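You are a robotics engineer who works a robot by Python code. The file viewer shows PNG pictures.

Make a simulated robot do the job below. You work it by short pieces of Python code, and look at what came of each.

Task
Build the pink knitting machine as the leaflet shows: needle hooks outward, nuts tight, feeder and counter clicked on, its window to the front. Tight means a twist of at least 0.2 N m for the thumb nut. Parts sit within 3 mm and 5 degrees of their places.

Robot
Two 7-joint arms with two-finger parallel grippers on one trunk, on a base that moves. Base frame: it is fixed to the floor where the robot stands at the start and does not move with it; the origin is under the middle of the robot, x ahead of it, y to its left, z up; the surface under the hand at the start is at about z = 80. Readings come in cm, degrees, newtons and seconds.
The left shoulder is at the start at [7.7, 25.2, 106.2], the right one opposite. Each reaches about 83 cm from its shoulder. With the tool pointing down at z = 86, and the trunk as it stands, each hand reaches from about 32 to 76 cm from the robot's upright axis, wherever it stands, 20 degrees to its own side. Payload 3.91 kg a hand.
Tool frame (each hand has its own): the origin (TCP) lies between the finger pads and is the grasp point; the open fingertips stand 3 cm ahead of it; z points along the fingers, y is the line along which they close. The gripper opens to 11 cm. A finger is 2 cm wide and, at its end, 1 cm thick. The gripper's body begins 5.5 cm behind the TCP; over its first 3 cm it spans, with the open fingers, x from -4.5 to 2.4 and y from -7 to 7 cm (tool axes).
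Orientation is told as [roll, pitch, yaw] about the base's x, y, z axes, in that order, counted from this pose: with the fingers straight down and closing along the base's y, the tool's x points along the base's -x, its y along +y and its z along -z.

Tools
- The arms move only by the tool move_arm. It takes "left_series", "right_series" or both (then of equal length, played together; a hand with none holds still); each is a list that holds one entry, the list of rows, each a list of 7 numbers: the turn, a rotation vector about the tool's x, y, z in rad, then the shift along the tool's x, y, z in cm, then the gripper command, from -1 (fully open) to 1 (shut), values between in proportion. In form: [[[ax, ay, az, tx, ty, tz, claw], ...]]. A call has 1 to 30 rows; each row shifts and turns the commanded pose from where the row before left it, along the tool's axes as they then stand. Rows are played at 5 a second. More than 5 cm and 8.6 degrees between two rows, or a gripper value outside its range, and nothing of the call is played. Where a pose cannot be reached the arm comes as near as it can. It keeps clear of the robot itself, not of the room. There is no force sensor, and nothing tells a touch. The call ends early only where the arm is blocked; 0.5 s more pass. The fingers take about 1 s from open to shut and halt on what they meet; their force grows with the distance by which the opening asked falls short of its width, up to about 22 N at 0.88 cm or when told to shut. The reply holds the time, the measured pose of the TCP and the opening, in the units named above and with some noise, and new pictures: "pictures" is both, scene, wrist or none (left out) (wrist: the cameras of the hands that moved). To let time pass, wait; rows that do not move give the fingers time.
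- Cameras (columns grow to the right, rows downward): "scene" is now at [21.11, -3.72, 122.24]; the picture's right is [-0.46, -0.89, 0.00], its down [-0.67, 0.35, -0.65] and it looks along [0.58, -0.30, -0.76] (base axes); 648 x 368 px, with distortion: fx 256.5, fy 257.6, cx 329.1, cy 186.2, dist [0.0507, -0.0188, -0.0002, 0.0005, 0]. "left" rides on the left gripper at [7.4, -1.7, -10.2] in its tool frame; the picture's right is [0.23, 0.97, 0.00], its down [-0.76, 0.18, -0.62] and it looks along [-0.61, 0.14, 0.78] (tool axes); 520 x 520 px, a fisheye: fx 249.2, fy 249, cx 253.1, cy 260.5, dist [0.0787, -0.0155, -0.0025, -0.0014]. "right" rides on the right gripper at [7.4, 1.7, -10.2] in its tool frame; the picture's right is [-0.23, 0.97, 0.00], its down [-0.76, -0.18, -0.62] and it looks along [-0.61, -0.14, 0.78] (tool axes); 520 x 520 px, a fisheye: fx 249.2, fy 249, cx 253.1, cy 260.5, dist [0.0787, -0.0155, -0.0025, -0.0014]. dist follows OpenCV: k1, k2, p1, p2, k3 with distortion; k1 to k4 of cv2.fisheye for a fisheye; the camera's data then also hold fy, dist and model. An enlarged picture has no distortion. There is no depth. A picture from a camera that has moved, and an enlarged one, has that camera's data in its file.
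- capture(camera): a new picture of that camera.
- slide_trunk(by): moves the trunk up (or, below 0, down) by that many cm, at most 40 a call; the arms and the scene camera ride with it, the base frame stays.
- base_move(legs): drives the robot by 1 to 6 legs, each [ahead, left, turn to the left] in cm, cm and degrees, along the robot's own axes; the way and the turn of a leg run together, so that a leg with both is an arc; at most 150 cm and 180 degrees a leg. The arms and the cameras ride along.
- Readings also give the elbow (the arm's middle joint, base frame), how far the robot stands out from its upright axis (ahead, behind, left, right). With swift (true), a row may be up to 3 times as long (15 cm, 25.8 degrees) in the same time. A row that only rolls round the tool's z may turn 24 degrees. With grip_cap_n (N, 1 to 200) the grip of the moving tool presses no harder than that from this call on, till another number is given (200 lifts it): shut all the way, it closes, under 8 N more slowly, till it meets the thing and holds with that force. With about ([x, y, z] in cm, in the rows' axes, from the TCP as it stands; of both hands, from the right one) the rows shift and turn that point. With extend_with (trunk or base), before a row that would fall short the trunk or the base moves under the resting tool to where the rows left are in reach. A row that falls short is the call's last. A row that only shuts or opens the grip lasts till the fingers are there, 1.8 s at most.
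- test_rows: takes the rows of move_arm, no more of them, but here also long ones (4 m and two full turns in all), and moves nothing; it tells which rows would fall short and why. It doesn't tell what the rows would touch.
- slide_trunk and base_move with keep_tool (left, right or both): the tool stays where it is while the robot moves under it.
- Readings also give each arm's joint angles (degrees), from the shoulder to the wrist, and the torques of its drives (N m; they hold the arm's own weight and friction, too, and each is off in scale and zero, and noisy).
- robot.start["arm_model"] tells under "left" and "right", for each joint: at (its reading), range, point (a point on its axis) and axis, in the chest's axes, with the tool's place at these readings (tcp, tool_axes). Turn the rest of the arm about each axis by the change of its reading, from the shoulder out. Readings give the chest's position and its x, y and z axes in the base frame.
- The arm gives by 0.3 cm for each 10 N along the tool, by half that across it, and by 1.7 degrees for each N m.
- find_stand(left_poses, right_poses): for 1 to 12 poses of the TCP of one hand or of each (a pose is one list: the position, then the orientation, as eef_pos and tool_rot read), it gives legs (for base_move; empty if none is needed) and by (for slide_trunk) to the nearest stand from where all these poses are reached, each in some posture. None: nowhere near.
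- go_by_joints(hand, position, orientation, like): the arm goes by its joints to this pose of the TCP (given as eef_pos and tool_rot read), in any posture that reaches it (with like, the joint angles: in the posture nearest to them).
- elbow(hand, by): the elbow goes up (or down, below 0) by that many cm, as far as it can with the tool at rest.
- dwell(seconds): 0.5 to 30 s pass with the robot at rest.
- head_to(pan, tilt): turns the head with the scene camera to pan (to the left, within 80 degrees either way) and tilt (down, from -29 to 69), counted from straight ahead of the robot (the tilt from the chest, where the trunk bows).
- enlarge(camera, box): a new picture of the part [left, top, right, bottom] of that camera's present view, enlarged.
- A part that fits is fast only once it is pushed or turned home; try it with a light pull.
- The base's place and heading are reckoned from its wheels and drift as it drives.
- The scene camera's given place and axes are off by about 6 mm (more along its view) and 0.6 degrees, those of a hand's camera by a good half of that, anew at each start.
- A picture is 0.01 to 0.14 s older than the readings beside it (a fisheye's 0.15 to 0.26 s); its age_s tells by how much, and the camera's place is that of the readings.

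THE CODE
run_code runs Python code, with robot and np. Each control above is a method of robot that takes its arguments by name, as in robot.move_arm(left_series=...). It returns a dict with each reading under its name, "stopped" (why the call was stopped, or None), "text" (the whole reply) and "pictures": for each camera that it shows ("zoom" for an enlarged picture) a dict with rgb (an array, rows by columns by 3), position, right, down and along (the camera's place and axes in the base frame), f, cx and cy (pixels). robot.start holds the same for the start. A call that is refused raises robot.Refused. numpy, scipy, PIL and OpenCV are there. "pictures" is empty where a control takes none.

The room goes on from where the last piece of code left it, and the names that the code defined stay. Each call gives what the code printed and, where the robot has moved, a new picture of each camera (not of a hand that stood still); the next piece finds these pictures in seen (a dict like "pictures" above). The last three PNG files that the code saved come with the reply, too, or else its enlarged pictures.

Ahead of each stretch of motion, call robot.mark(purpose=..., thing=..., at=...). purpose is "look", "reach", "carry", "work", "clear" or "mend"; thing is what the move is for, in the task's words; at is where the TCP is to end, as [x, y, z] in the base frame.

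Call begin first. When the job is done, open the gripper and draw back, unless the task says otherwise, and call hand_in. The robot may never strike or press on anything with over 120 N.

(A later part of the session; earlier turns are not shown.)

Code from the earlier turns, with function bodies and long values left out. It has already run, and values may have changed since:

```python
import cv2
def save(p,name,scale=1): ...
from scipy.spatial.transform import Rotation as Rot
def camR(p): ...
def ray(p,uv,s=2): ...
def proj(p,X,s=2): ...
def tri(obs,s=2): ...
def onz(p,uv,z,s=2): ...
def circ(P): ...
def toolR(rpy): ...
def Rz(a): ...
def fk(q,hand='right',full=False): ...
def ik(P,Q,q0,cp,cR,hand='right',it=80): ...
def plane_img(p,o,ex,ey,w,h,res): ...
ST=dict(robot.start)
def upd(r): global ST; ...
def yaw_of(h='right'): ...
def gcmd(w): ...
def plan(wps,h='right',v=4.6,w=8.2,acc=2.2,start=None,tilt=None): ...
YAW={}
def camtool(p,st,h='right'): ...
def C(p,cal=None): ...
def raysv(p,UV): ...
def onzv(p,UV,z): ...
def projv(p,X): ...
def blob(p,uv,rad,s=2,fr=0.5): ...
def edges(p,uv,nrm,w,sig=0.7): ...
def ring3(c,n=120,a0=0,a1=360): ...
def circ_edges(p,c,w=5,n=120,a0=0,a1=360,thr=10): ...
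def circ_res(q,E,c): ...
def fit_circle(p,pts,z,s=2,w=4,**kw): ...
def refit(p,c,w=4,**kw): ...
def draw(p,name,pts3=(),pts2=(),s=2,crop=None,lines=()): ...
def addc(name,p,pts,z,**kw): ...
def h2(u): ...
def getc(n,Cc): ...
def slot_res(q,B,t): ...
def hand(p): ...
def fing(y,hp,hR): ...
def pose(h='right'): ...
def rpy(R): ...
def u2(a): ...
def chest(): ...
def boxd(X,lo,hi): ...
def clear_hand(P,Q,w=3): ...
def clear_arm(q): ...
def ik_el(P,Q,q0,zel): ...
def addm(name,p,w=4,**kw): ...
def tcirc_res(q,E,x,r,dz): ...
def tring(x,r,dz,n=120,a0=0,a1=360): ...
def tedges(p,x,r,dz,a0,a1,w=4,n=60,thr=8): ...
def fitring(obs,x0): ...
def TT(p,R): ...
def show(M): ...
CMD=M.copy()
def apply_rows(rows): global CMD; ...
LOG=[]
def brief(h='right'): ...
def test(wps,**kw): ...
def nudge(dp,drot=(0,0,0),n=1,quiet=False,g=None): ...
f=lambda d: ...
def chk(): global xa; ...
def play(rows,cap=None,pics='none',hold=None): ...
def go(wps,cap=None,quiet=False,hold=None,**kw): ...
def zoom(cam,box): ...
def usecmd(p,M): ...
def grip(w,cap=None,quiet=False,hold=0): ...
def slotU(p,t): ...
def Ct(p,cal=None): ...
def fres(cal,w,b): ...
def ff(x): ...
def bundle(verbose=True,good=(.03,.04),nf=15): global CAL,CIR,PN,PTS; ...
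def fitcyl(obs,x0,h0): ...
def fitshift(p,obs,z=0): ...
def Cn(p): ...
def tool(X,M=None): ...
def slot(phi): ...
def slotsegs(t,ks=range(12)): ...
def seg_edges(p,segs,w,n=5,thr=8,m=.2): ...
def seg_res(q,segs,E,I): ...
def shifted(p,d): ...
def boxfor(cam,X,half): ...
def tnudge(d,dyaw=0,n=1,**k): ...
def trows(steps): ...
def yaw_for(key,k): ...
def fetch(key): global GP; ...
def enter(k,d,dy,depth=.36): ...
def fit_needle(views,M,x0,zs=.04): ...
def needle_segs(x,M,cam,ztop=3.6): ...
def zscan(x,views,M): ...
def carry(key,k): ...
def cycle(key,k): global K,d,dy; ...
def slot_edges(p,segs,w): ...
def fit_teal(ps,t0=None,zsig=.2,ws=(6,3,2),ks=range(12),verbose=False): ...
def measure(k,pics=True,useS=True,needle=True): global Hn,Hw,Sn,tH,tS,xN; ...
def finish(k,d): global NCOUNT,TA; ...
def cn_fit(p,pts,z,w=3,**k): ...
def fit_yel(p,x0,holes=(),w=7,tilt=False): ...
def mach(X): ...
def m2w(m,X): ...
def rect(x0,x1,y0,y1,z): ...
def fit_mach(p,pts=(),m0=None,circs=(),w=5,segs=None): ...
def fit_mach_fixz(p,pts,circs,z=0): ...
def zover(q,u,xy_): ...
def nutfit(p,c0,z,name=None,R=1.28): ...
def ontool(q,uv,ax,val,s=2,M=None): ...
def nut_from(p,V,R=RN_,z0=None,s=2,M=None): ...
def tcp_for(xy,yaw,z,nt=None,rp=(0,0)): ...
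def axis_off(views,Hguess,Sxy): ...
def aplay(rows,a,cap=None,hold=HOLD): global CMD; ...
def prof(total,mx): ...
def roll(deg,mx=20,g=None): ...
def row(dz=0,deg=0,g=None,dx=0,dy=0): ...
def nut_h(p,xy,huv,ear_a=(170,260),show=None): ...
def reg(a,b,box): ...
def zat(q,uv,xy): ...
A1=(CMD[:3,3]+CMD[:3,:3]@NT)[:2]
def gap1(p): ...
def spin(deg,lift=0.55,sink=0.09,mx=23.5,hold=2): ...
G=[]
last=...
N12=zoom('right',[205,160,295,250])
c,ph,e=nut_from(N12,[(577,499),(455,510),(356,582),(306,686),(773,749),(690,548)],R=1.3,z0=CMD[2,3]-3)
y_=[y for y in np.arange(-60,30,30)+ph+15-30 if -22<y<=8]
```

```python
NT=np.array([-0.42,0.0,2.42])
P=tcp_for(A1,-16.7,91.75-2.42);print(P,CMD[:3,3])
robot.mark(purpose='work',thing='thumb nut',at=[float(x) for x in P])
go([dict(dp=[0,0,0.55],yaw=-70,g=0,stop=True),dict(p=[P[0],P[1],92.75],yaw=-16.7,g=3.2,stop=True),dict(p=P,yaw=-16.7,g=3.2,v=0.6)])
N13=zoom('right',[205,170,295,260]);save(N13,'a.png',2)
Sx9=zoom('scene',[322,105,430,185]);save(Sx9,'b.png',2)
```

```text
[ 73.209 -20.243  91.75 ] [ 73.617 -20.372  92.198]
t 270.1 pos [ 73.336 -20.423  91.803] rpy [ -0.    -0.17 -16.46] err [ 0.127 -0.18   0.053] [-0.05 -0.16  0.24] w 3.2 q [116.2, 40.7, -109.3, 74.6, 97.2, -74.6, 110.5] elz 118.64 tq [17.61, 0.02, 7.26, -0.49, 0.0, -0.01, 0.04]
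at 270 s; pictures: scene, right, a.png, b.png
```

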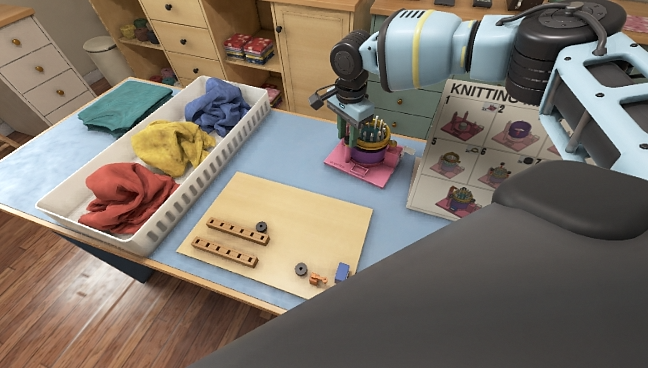

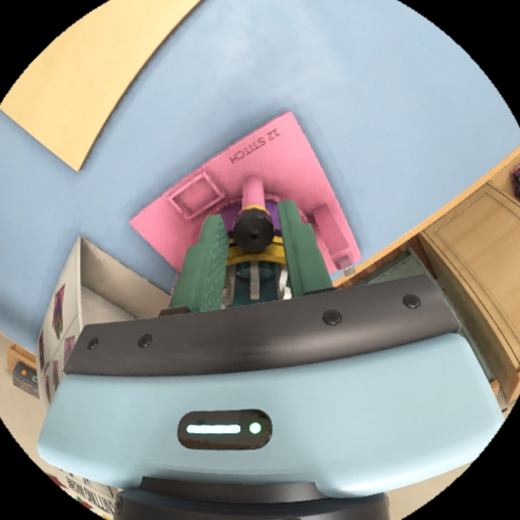

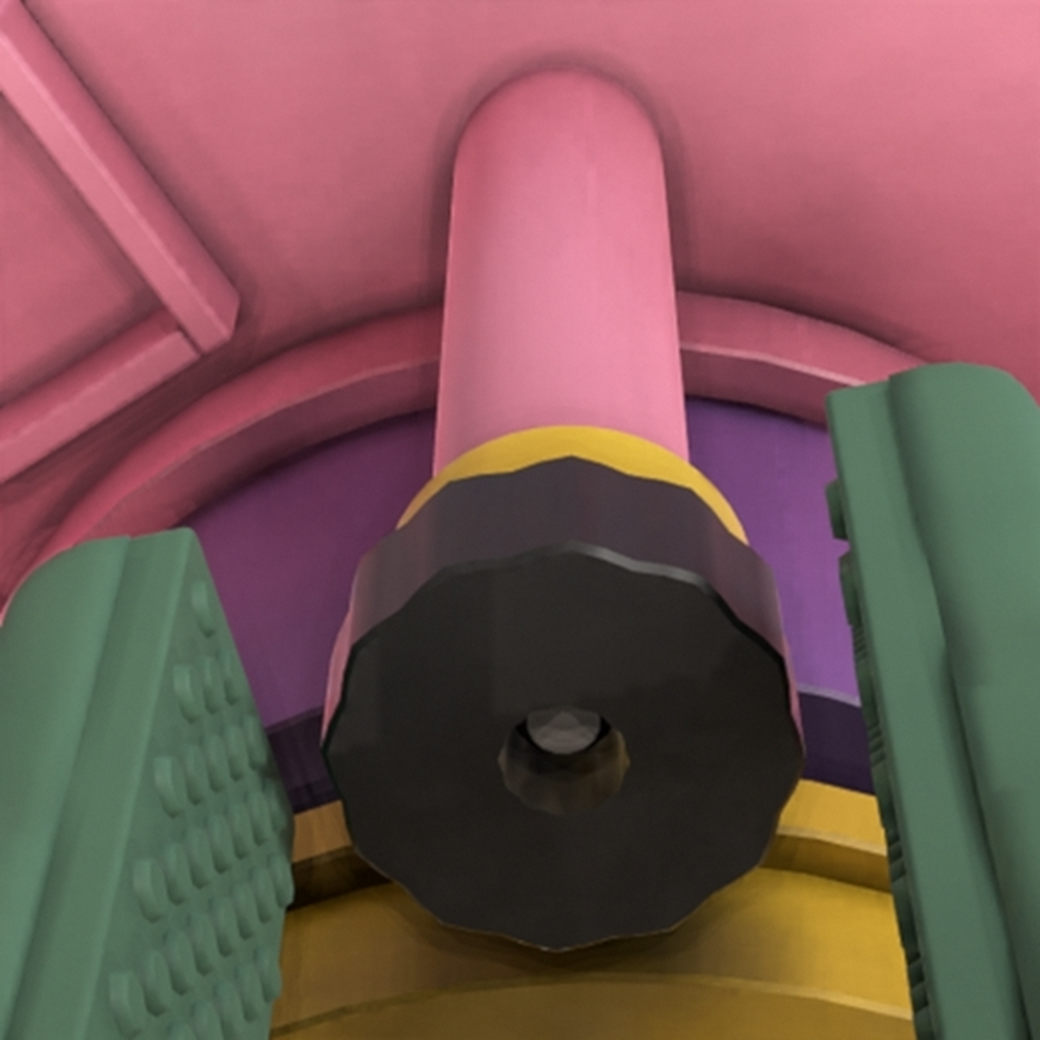

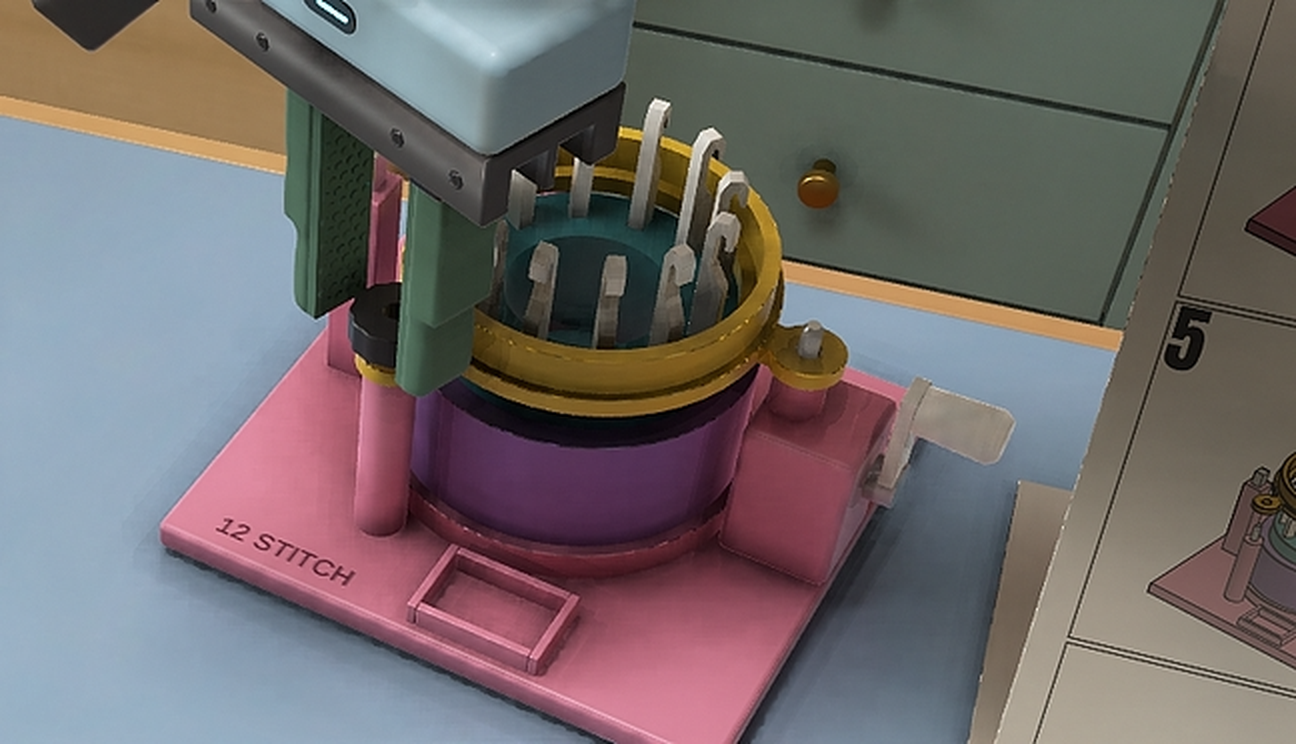

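```python
NT=np.array([-0.48,0.0,2.42])
aplay([row(g=0)],NT,hold=0);brief()
def tstep(deg,hold=1):
    aplay([row(deg=deg)],NT,hold=hold)
    p,R=pose();print('yaw',round(YAW['right'],1),'tq7',ST['right_joint torques'][6],'tq',ST['right_joint torques'],'dyaw',round(Rot.from_matrix(R@CMD[:3,:3].T).as_rotvec(degrees=True)[2],2),'w',ST['right_grip_width'],'t',ST['time'])
    return ST['right_joint torques'][6]
for i in range(3):
    if abs(tstep(6))>0.2:break
N14=zoom('right',[205,170,295,260]);save(N14,'a.png',2)
Sx10=zoom('scene',[322,105,430,185]);save(Sx10,'b.png',2)
print(reg(Sx9,Sx10,(330,190,520,370)),reg(Sx9,Sx10,(520,150,640,370)))
```

```text
t 270.7 pos [ 73.326 -20.436  91.814] rpy [ -0.02  -0.17 -16.45] err [ 0.117 -0.193  0.064] [-0.07 -0.16  0.25] w 2.44 q [116.2, 40.7, -109.3, 74.6, 97.2, -74.7, 110.5] elz 118.64 tq [17.59, -0.27, 7.21, -0.59, -0.01, 0.0, 0.03] 
yaw -22.7 tq7 0.14 tq [16.99, -0.68, 7.24, -1.0, 0.13, -0.23, 0.14] dyaw 0.46 w 2.44 t 271.3
yaw -28.7 tq7 0.16 tq [18.39, 0.17, 7.63, -0.64, 0.0, -0.11, 0.16] dyaw 0.3 w 2.44 t 272.0
yaw -34.7 tq7 0.22 tq [17.46, -0.67, 7.31, -0.71, 0.02, -0.08, 0.22] dyaw 0.44 w 2.44 t 272.5
[ 0.153 -0.083] [0.134 0.128]
at 272 s; pictures: scene, right, a.png, b.png
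```

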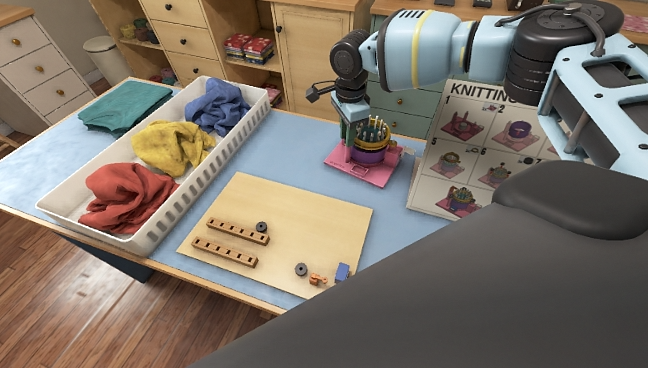

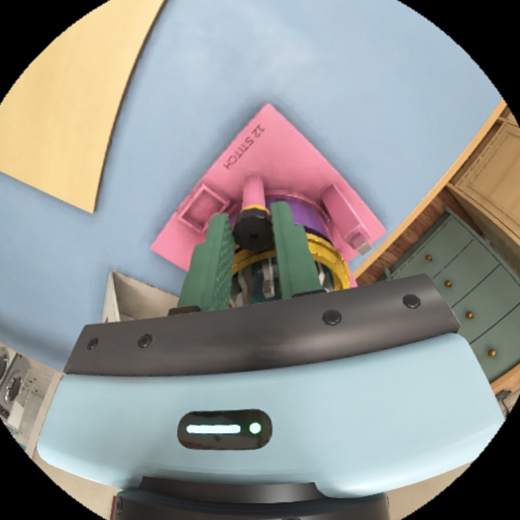

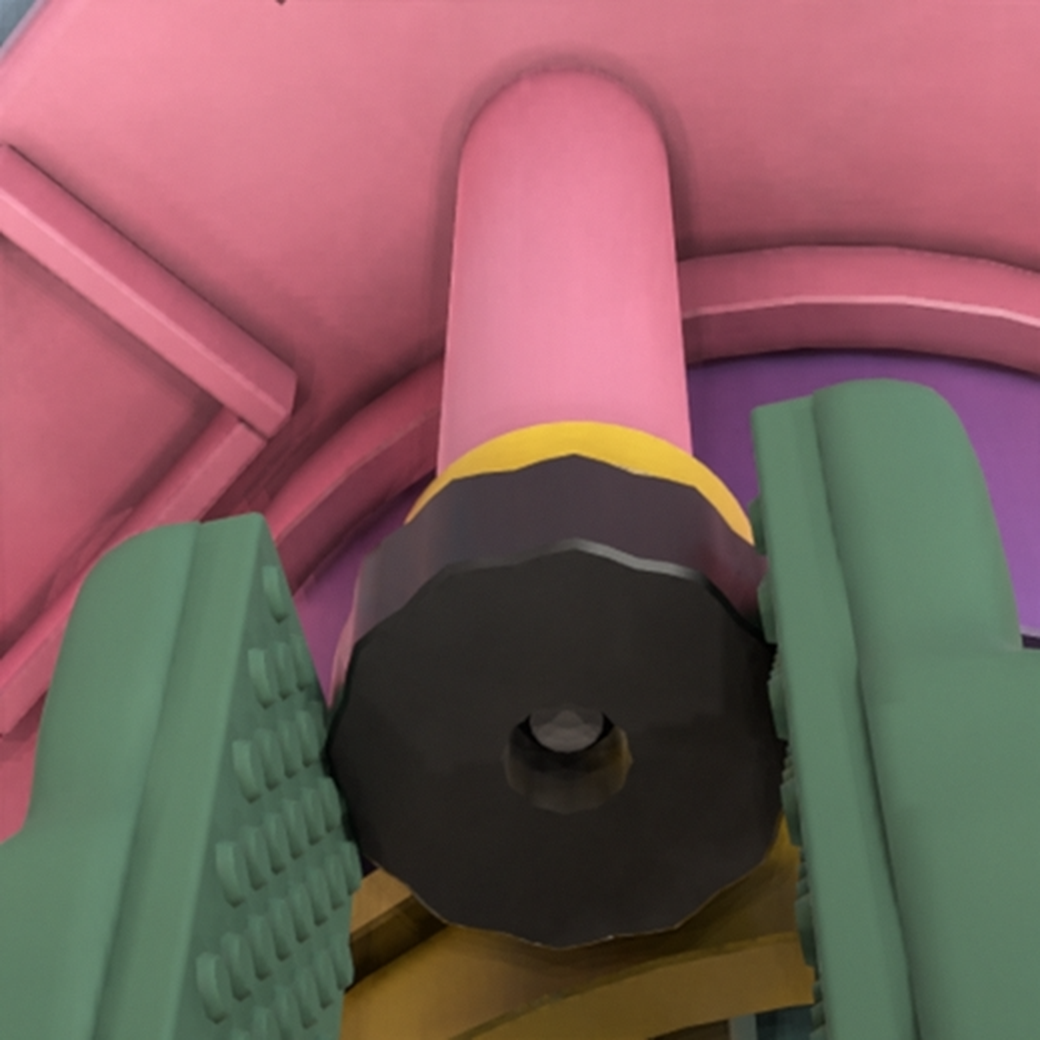

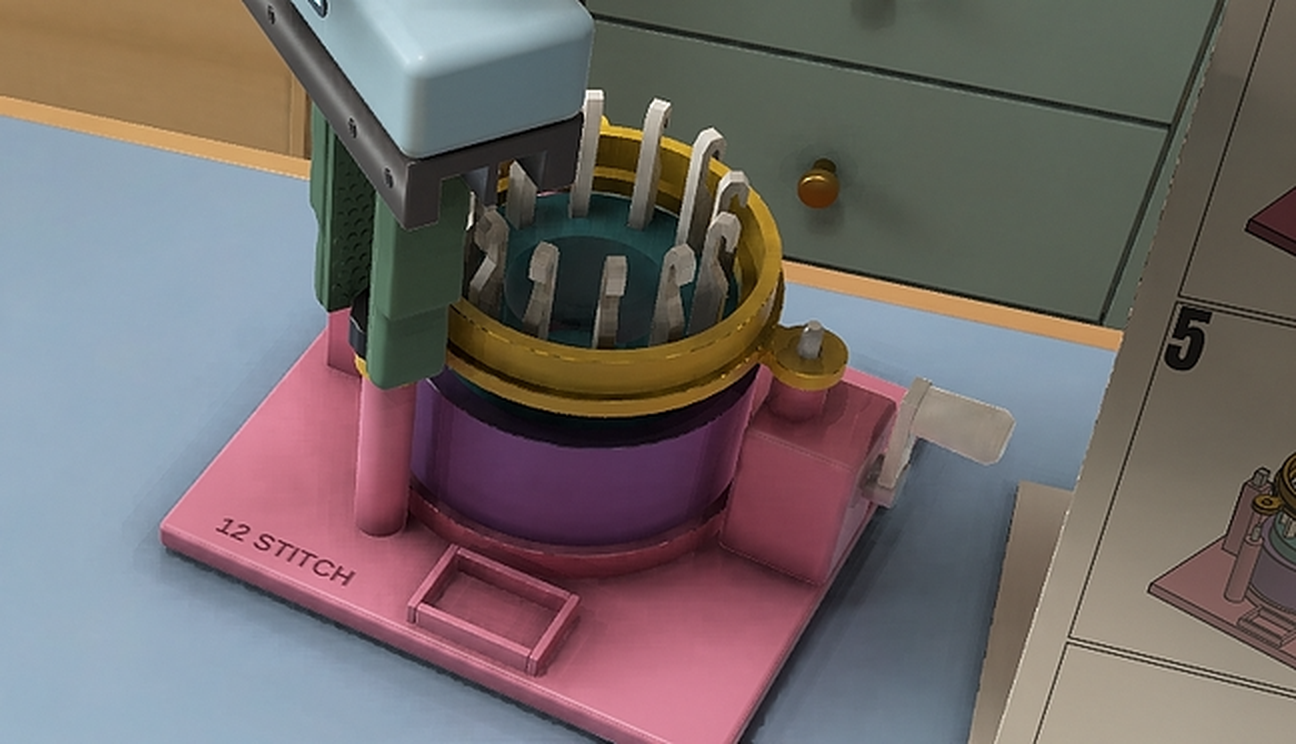

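```python
for d in (10,6,6):
    if tstep(d)>0.34:break
N15=zoom('right',[205,170,295,260]);save(N15,'a.png',2)
Sx11=zoom('scene',[322,105,430,185]);save(Sx11,'b.png',2)
print(reg(Sx9,Sx11,(330,190,520,370)),reg(Sx9,Sx11,(520,150,640,370)))
```

```text
yaw -44.7 tq7 0.22 tq [17.92, -0.77, 6.78, -1.24, -0.18, 0.19, 0.22] dyaw 0.47 w 2.44 t 273.0
yaw -50.7 tq7 0.23 tq [17.69, -0.26, 7.48, -1.6, -0.13, 0.11, 0.23] dyaw 0.58 w 2.44 t 273.6
yaw -56.7 tq7 0.26 tq [18.84, -0.06, 8.05, -1.66, -0.18, 0.03, 0.26] dyaw 0.42 w 2.44 t 274.1
[ 0.898 -0.759] [ 0.993 -0.413]
at 274 s; pictures: scene, right, a.png, b.png
```

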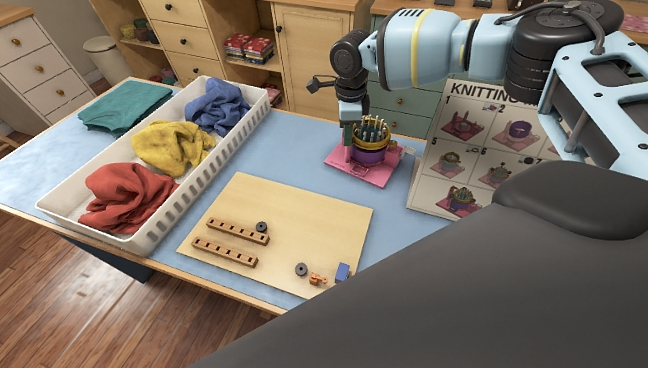

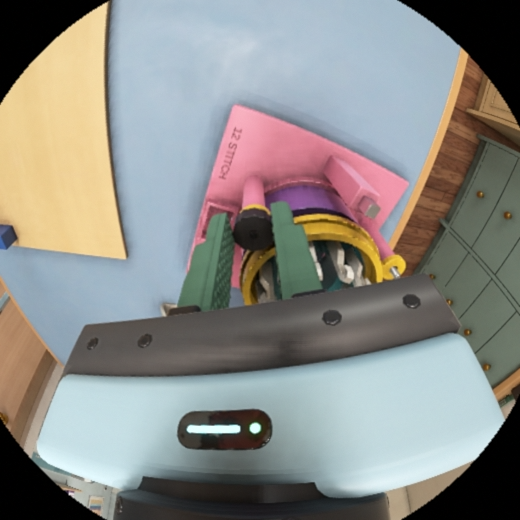

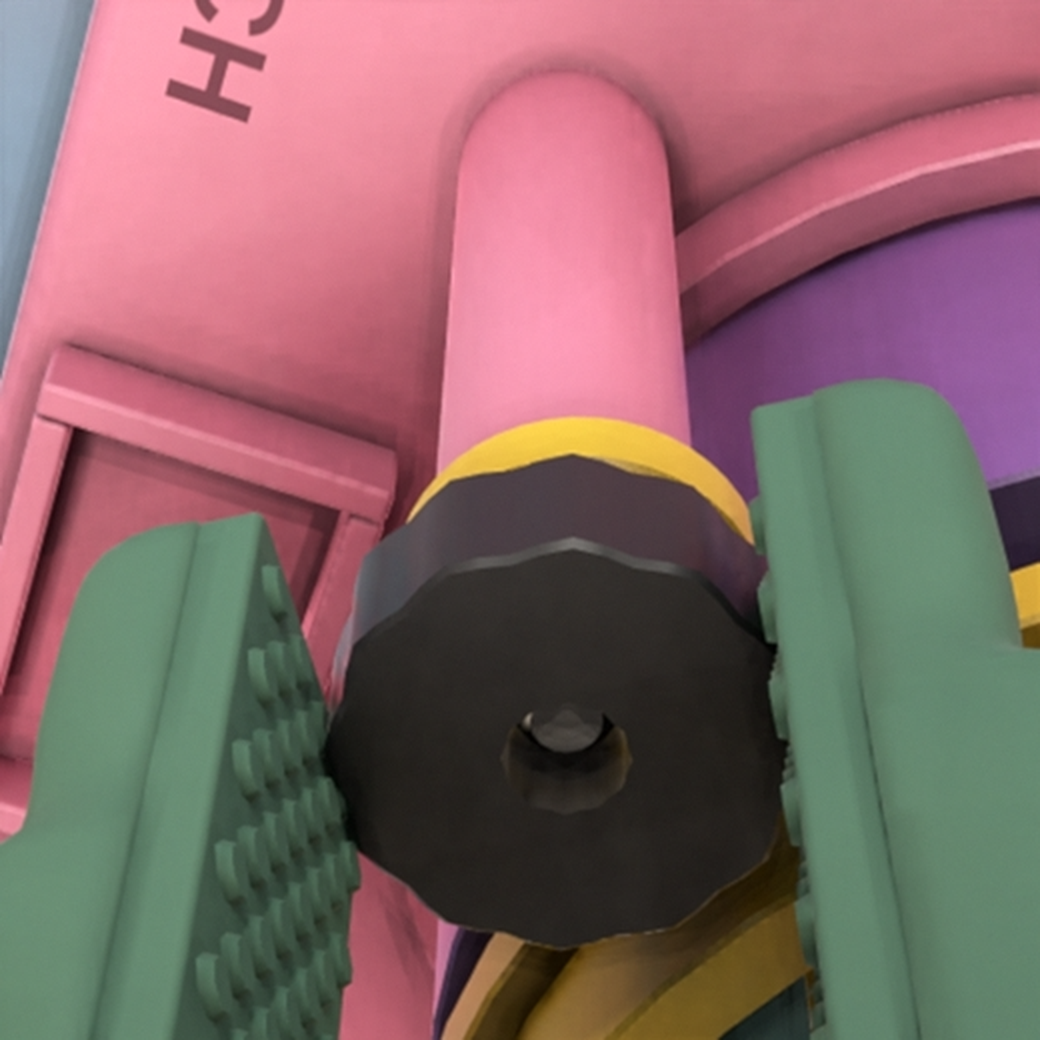

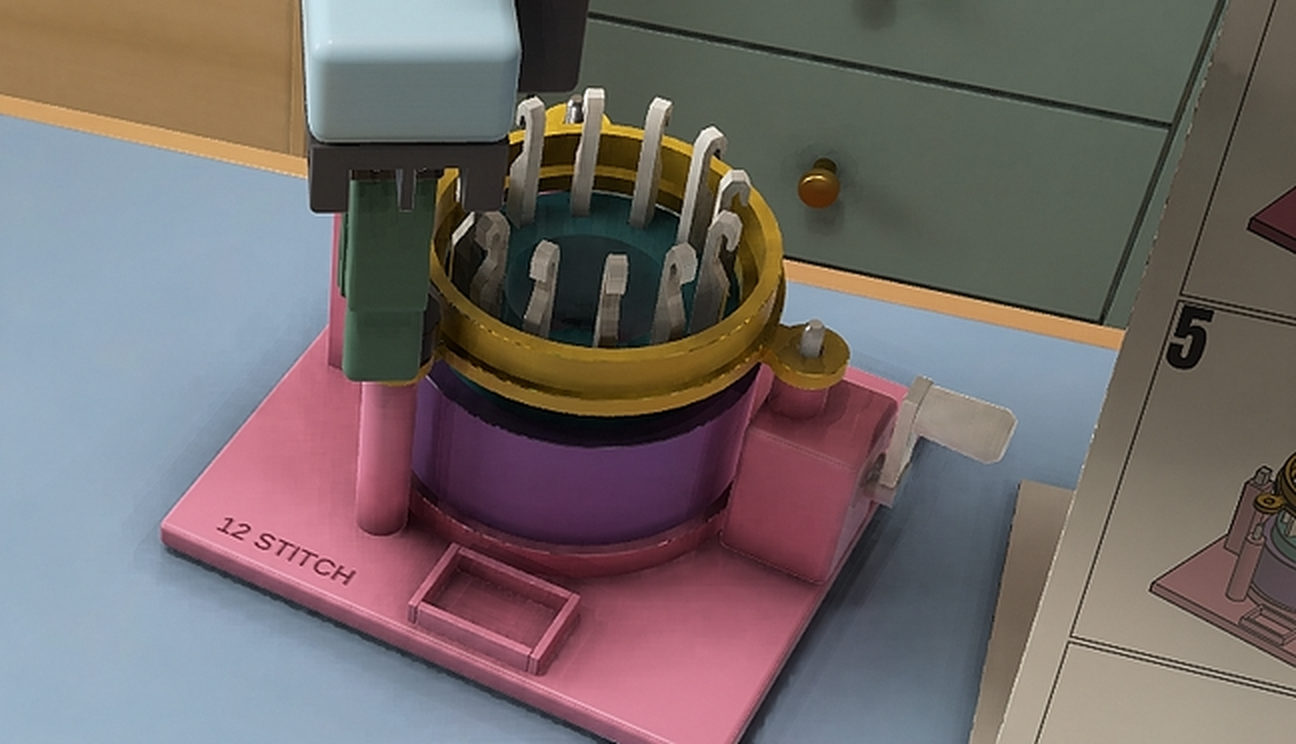

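```python
aplay([row(g=3.2)]+roll(-30,16)+[row(),row(g=0)],NT,hold=0);brief()
for d in (18,11):
    if tstep(d)>0.38:break
N16=zoom('right',[205,170,295,260]);save(N16,'a.png',2)
Sx12=zoom('scene',[322,105,430,185])
print(reg(Sx9,Sx12,(330,190,520,370)),reg(Sx9,Sx12,(520,150,640,370)))
```

```text
t 275.9 pos [ 73.401 -20.438  91.827] rpy [ -0.04   0.04 -26.56] err [ 0.161 -0.272  0.077] [-0.02  0.05  0.14] w 2.48 q [116.3, 40.8, -108.9, 74.4, 97.4, -75.1, 120.3] elz 118.51 tq [17.77, -0.19, 7.44, -0.96, -0.1, 0.16, 0.02] 
yaw -44.7 tq7 0.08 tq [18.09, 0.15, 7.36, -0.81, -0.07, 0.11, 0.08] dyaw 0.29 w 2.43 t 276.6
yaw -55.7 tq7 0.27 tq [17.29, -0.89, 7.48, -1.16, 0.12, -0.08, 0.27] dyaw 0.3 w 2.44 t 277.2
[ 0.238 -0.294] [0.132 0.027]
at 277 s; pictures: scene, a.png
```

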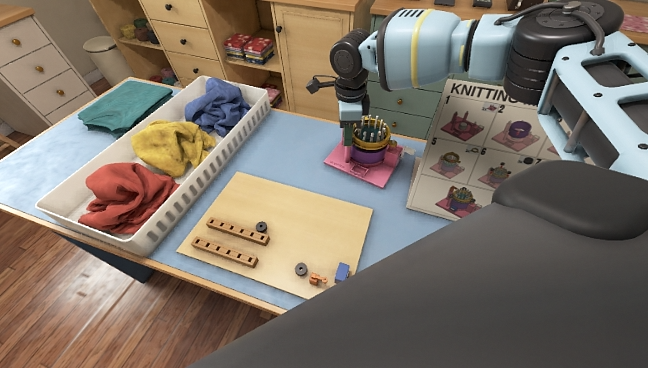

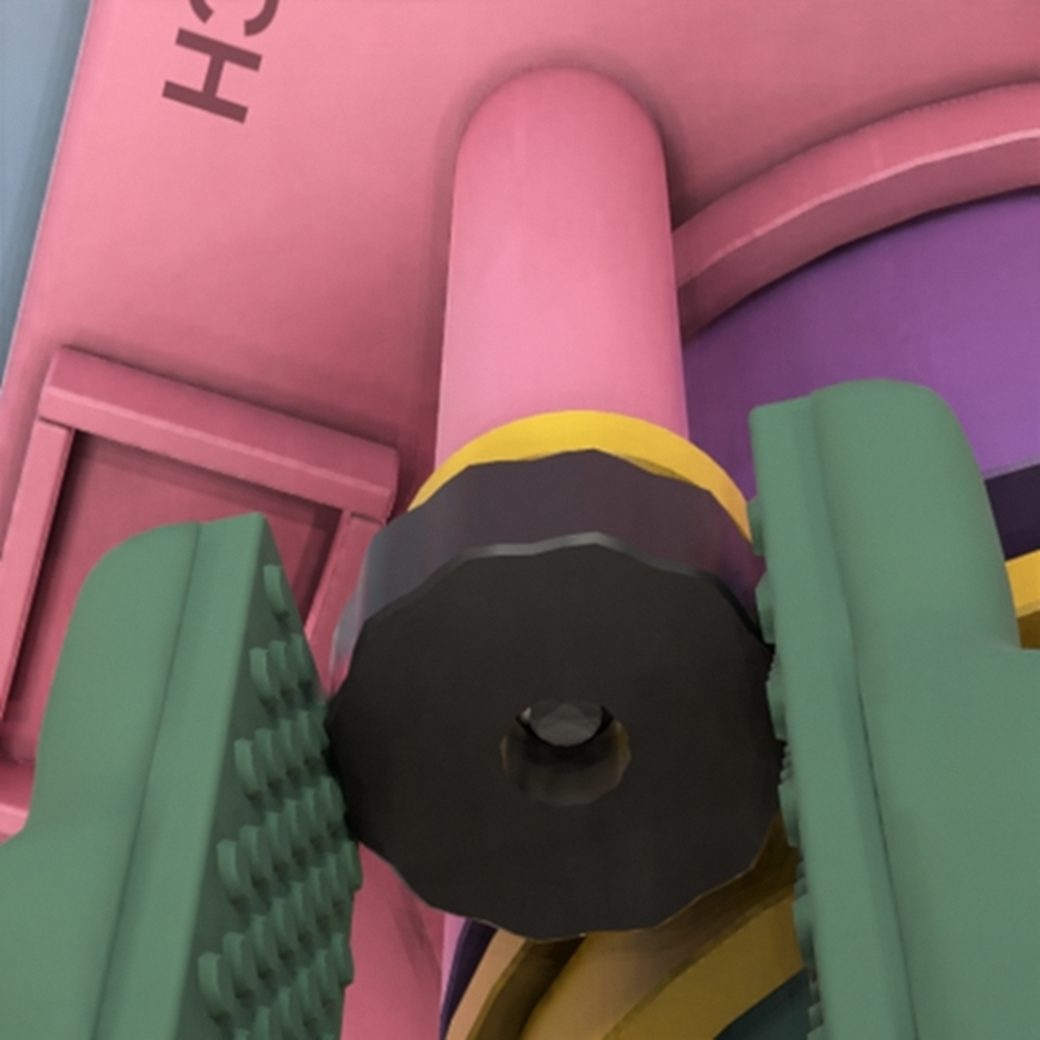

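```python
aplay([row(deg=0.75),row(deg=0.75)],NT,hold=1);print(ST['right_joint torques'],ST['right_grip_width'])
N17=zoom('right',[205,170,295,260]);save(np.hstack([N15['rgb'][190:490,150:420],N16['rgb'][190:490,150:420],N17['rgb'][190:490,150:420]]),'a.png',2)
def regE(a,b,box):
    x0,y0,x1,y1=box
    A=a['rgb'].astype(np.float32).mean(2)[y0:y1,x0:x1];B=b['rgb'].astype(np.float32).mean(2)[y0:y1,x0:x1]
    W=np.eye(2,3,dtype=np.float32);cc,W=cv2.findTransformECC(A,B,W,cv2.MOTION_EUCLIDEAN,(3,200,1e-6),None,3);return np.degrees(np.arctan2(W[1,0],W[0,0])).round(2),W[:,2].round(2)
print(regE(N16,N17,(195,255,375,320)),regE(N16,N17,(10,20,200,250)))
print([l[0] for l in LOG[-3:]])
```

```text
[17.25, -0.52, 7.12, -0.82, 0.02, -0.05, 0.28] 2.44
(np.float32(-0.19), array([-0.22,  0.25], dtype=float32)) (np.float32(-1.15), array([-0.55,  5.16], dtype=float32))
[270.1, 270.7, 275.9]
at 278 s; pictures: scene, a.png
```

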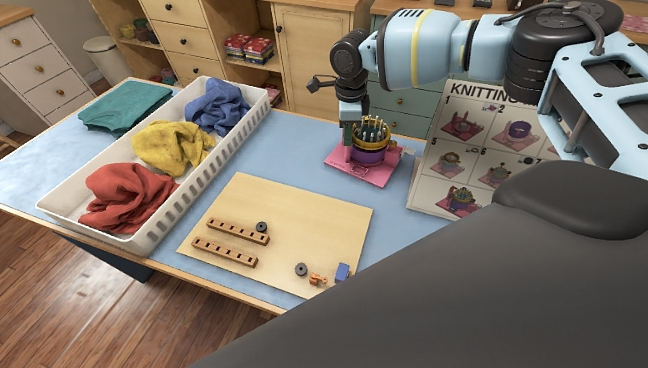

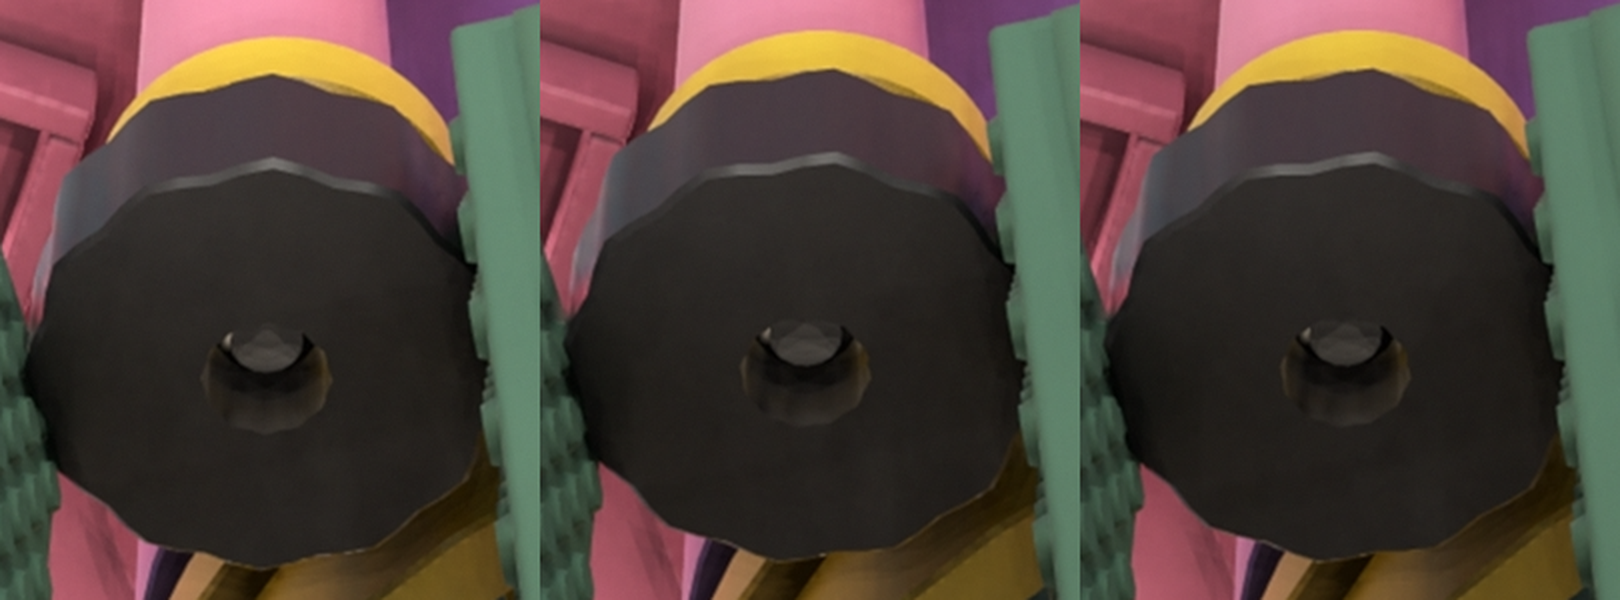

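```python
aplay([row(g=3.2),row()],NT,hold=0);print(ST['time'],ST['right_grip_width'],ST['right_joint torques'])
Na=zoom('right',[205,170,295,260])
aplay(roll(-24.5,13),NT,hold=0);print(ST['time'],ST['right_grip_width'],ST['right_joint torques'])
Nb=zoom('right',[205,170,295,260])
aplay([row(g=0),row()],NT,hold=0);print(ST['time'],ST['right_grip_width'],ST['right_joint torques'])
Nc=zoom('right',[205,170,295,260])
aplay([row(deg=d) for d in (4,8,6,3,1.5)],NT,hold=1);print(ST['time'],ST['right_grip_width'],ST['right_joint torques'],YAW['right'])
Nd=zoom('right',[205,170,295,260])
save(np.hstack([n['rgb'][190:490,150:420] for n in (Na,Nb,Nc,Nd)]),'a.png',1.5)
```

```text
279.1 3.25 [17.61, -0.94, 7.1, -0.73, -0.03, -0.01, 0.03]
280.0 3.25 [17.34, 0.12, 7.42, -0.81, -0.04, -0.02, -0.02]
280.7 2.48 [17.48, -1.23, 7.37, -0.7, 0.08, 0.26, 0.03]
282.3 2.38 [17.26, -0.27, 6.69, -0.98, -0.16, -0.23, 0.11] -55.2
at 282 s; pictures: scene, a.png
```

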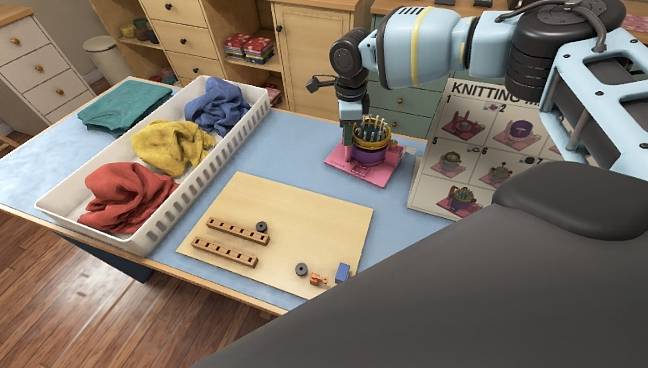

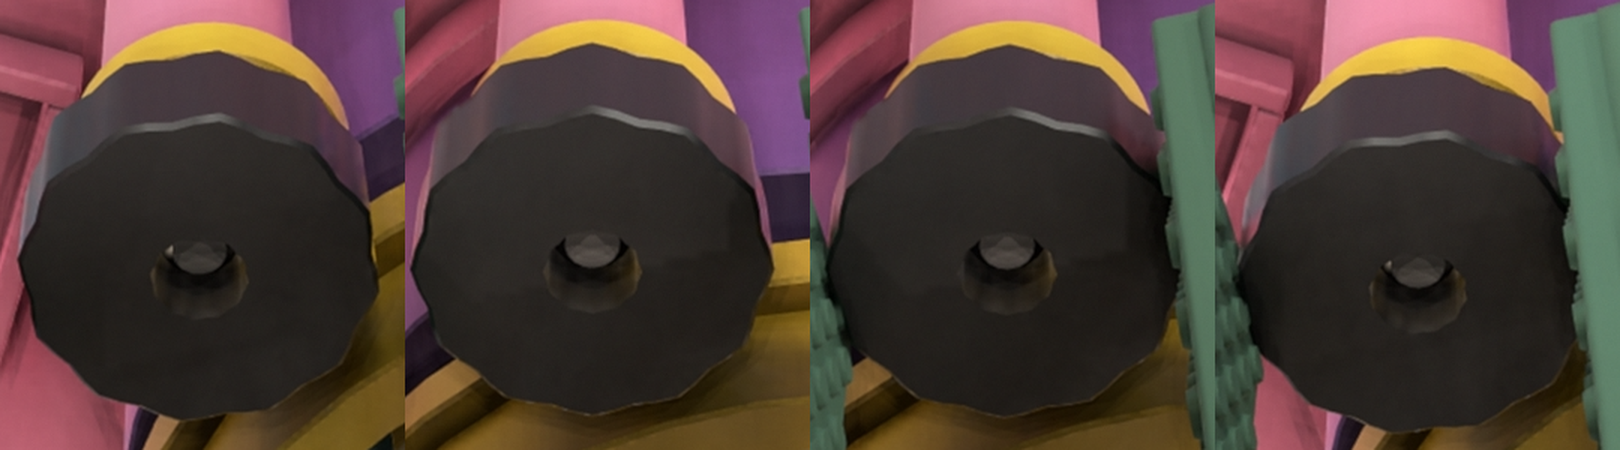

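```python
aplay([row(g=3.2),row()]+roll(-45,16)+[row(),row(g=0),row()],NT,hold=0);print(ST['time'],ST['right_grip_width'],ST['right_joint torques'],YAW['right'])
L_=[zoom('right',[205,170,295,260])]
for ds in [(4,4,2),(4,4,2),(4,4,2)]:
    aplay([row(deg=d) for d in ds],NT,hold=0);print(ST['time'],ST['right_grip_width'],ST['right_joint torques'],YAW['right'])
    L_.append(zoom('right',[205,170,295,260]))
    if ST['right_joint torques'][6]>0.35:break
save(np.hstack([n['rgb'][190:490,150:420] for n in L_]),'a.png',1.5)
Sx12=zoom('scene',[322,105,430,185])
print(reg(Sx9,Sx12,(330,190,520,370)),reg(Sx9,Sx12,(520,150,640,370)))
```

```text
284.9 2.48 [17.52, -0.38, 7.19, -0.75, 0.02, 0.05, 0.07] -10.200000000000001
285.9 2.41 [17.15, -0.9, 7.28, -1.02, 0.07, -0.07, 0.17] -20.200000000000003
286.8 2.41 [16.99, -0.13, 7.12, -0.61, 0.15, -0.04, 0.25] -30.200000000000003
287.6 2.41 [17.53, 0.25, 7.2, -0.8, 0.01, 0.07, 0.29] -40.2
[-1.752  0.996] [-2.355  1.007]
at 288 s; pictures: scene, right, a.png
```

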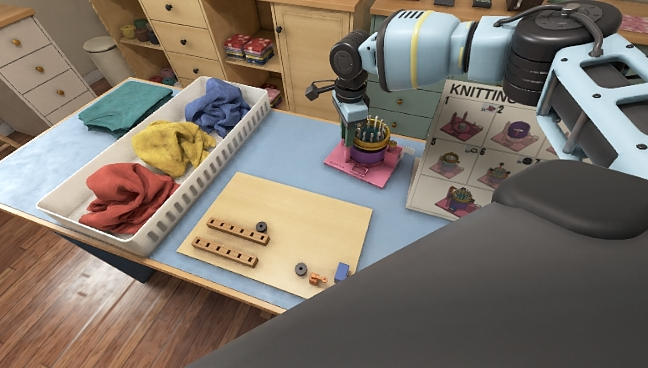

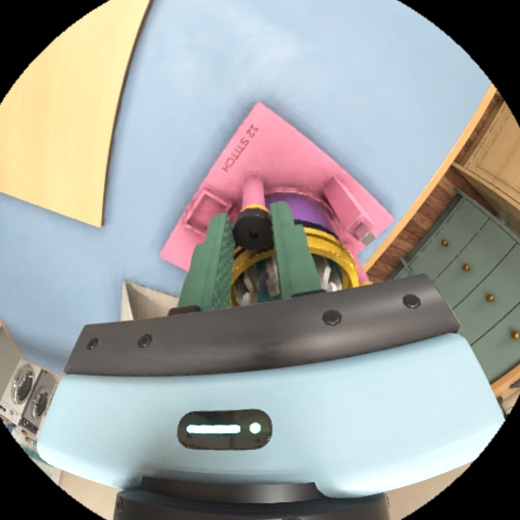

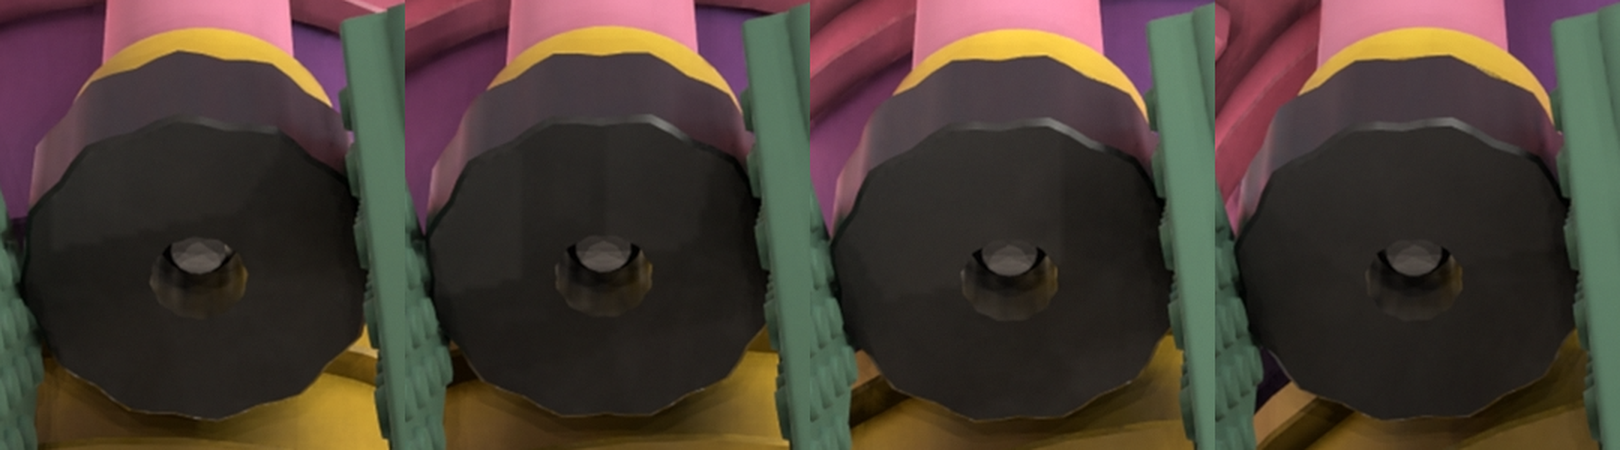

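```python
L_=[L_[-1]]
for ds in [(3,3,2),(3,3,2)]:
    aplay([row(deg=d) for d in ds],NT,hold=0);print(ST['time'],ST['right_grip_width'],ST['right_joint torques'],YAW['right'])
    L_.append(zoom('right',[205,170,295,260]))
    if ST['right_joint torques'][6]>0.37:break
save(np.hstack([n['rgb'][190:490,150:420] for n in L_]),'a.png',1.5)
Sx12=zoom('scene',[322,105,430,185])
print(reg(Sx9,Sx12,(330,190,520,370)),reg(Sx9,Sx12,(520,150,640,370)))
```

```text
288.5 2.45 [17.93, -0.09, 7.43, -1.57, -0.16, 0.16, 0.29] -48.2
289.4 2.48 [17.69, 0.2, 7.26, -0.76, 0.08, -0.02, 0.22] -56.2
[-1.862  0.888] [-2.527  1.06 ]
at 289 s; pictures: scene, right, a.png
```

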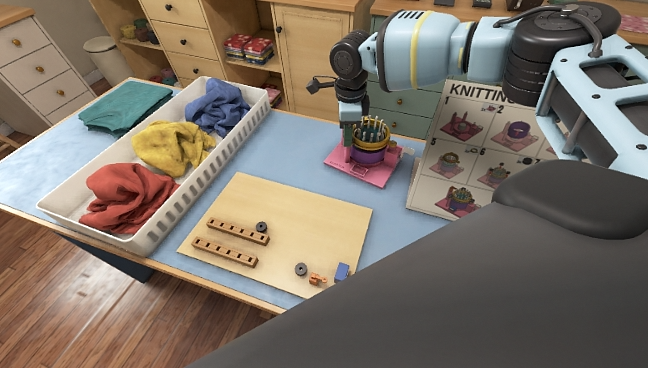

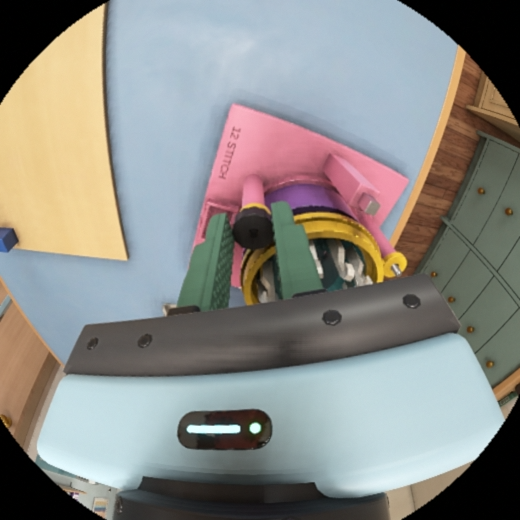

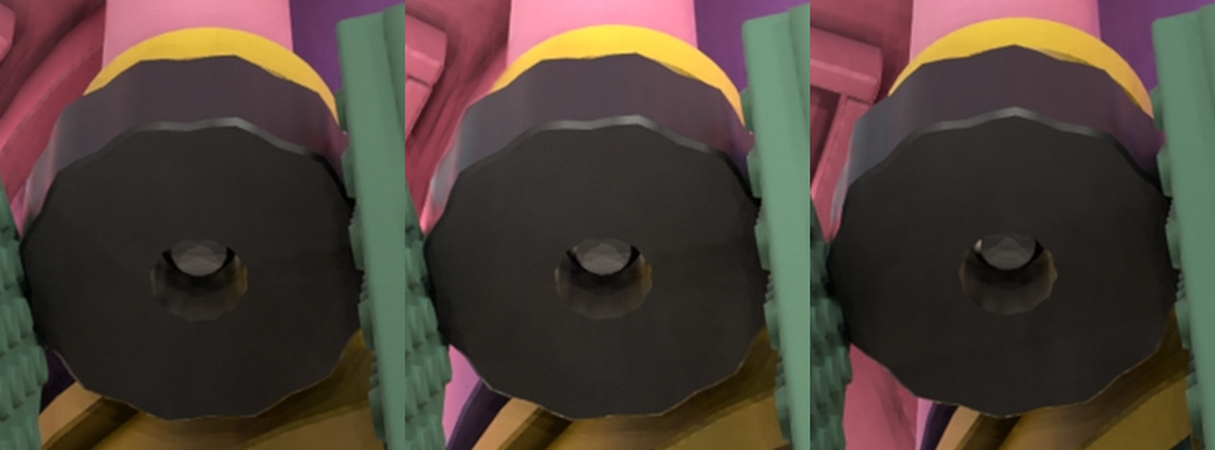

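```python
robot.mark(purpose='clear',thing='thumb nut',at=[float(CMD[0,3]),float(CMD[1,3]),95.0])
aplay([row(g=3.3)],NT,hold=0)
n3=np.array([43.78,-15.14]);P=tcp_for(n3,15,84.47,nt=np.array([0.42,0,0]));print(P)
wps=[dict(dp=[0,0,4],yaw=-56,g=3.3,b=2.2,v=3.5),dict(p=[58,-17.5,95],yaw=-15,g=4,b=8),dict(p=[P[0],P[1],90],yaw=15,g=4,b=3),dict(p=P,yaw=15,g=3.6,v=2.5)]
test(wps)
robot.mark(purpose='reach',thing='thumb nut',at=[float(x) for x in P])
go(wps,hold=2)
M1=zoom('right',[205,155,295,245]);save(M1,'a.png',2)
```

```text
[ 44.186 -15.031  84.47 ]
13 every row is in reach
t 293.9 pos [ 44.267 -15.338  84.592] rpy [-0.3  -0.1  15.23] err [ 0.081 -0.307  0.122] [-0.26 -0.17  0.23] w 3.6 q [108.2, 12.8, -109.7, 84.1, 88.0, -69.4, 118.8] elz 114.63 tq [17.22, -0.93, 7.44, 0.02, 0.0, -0.04, 0.03]
at 294 s; pictures: scene, right, a.png
```

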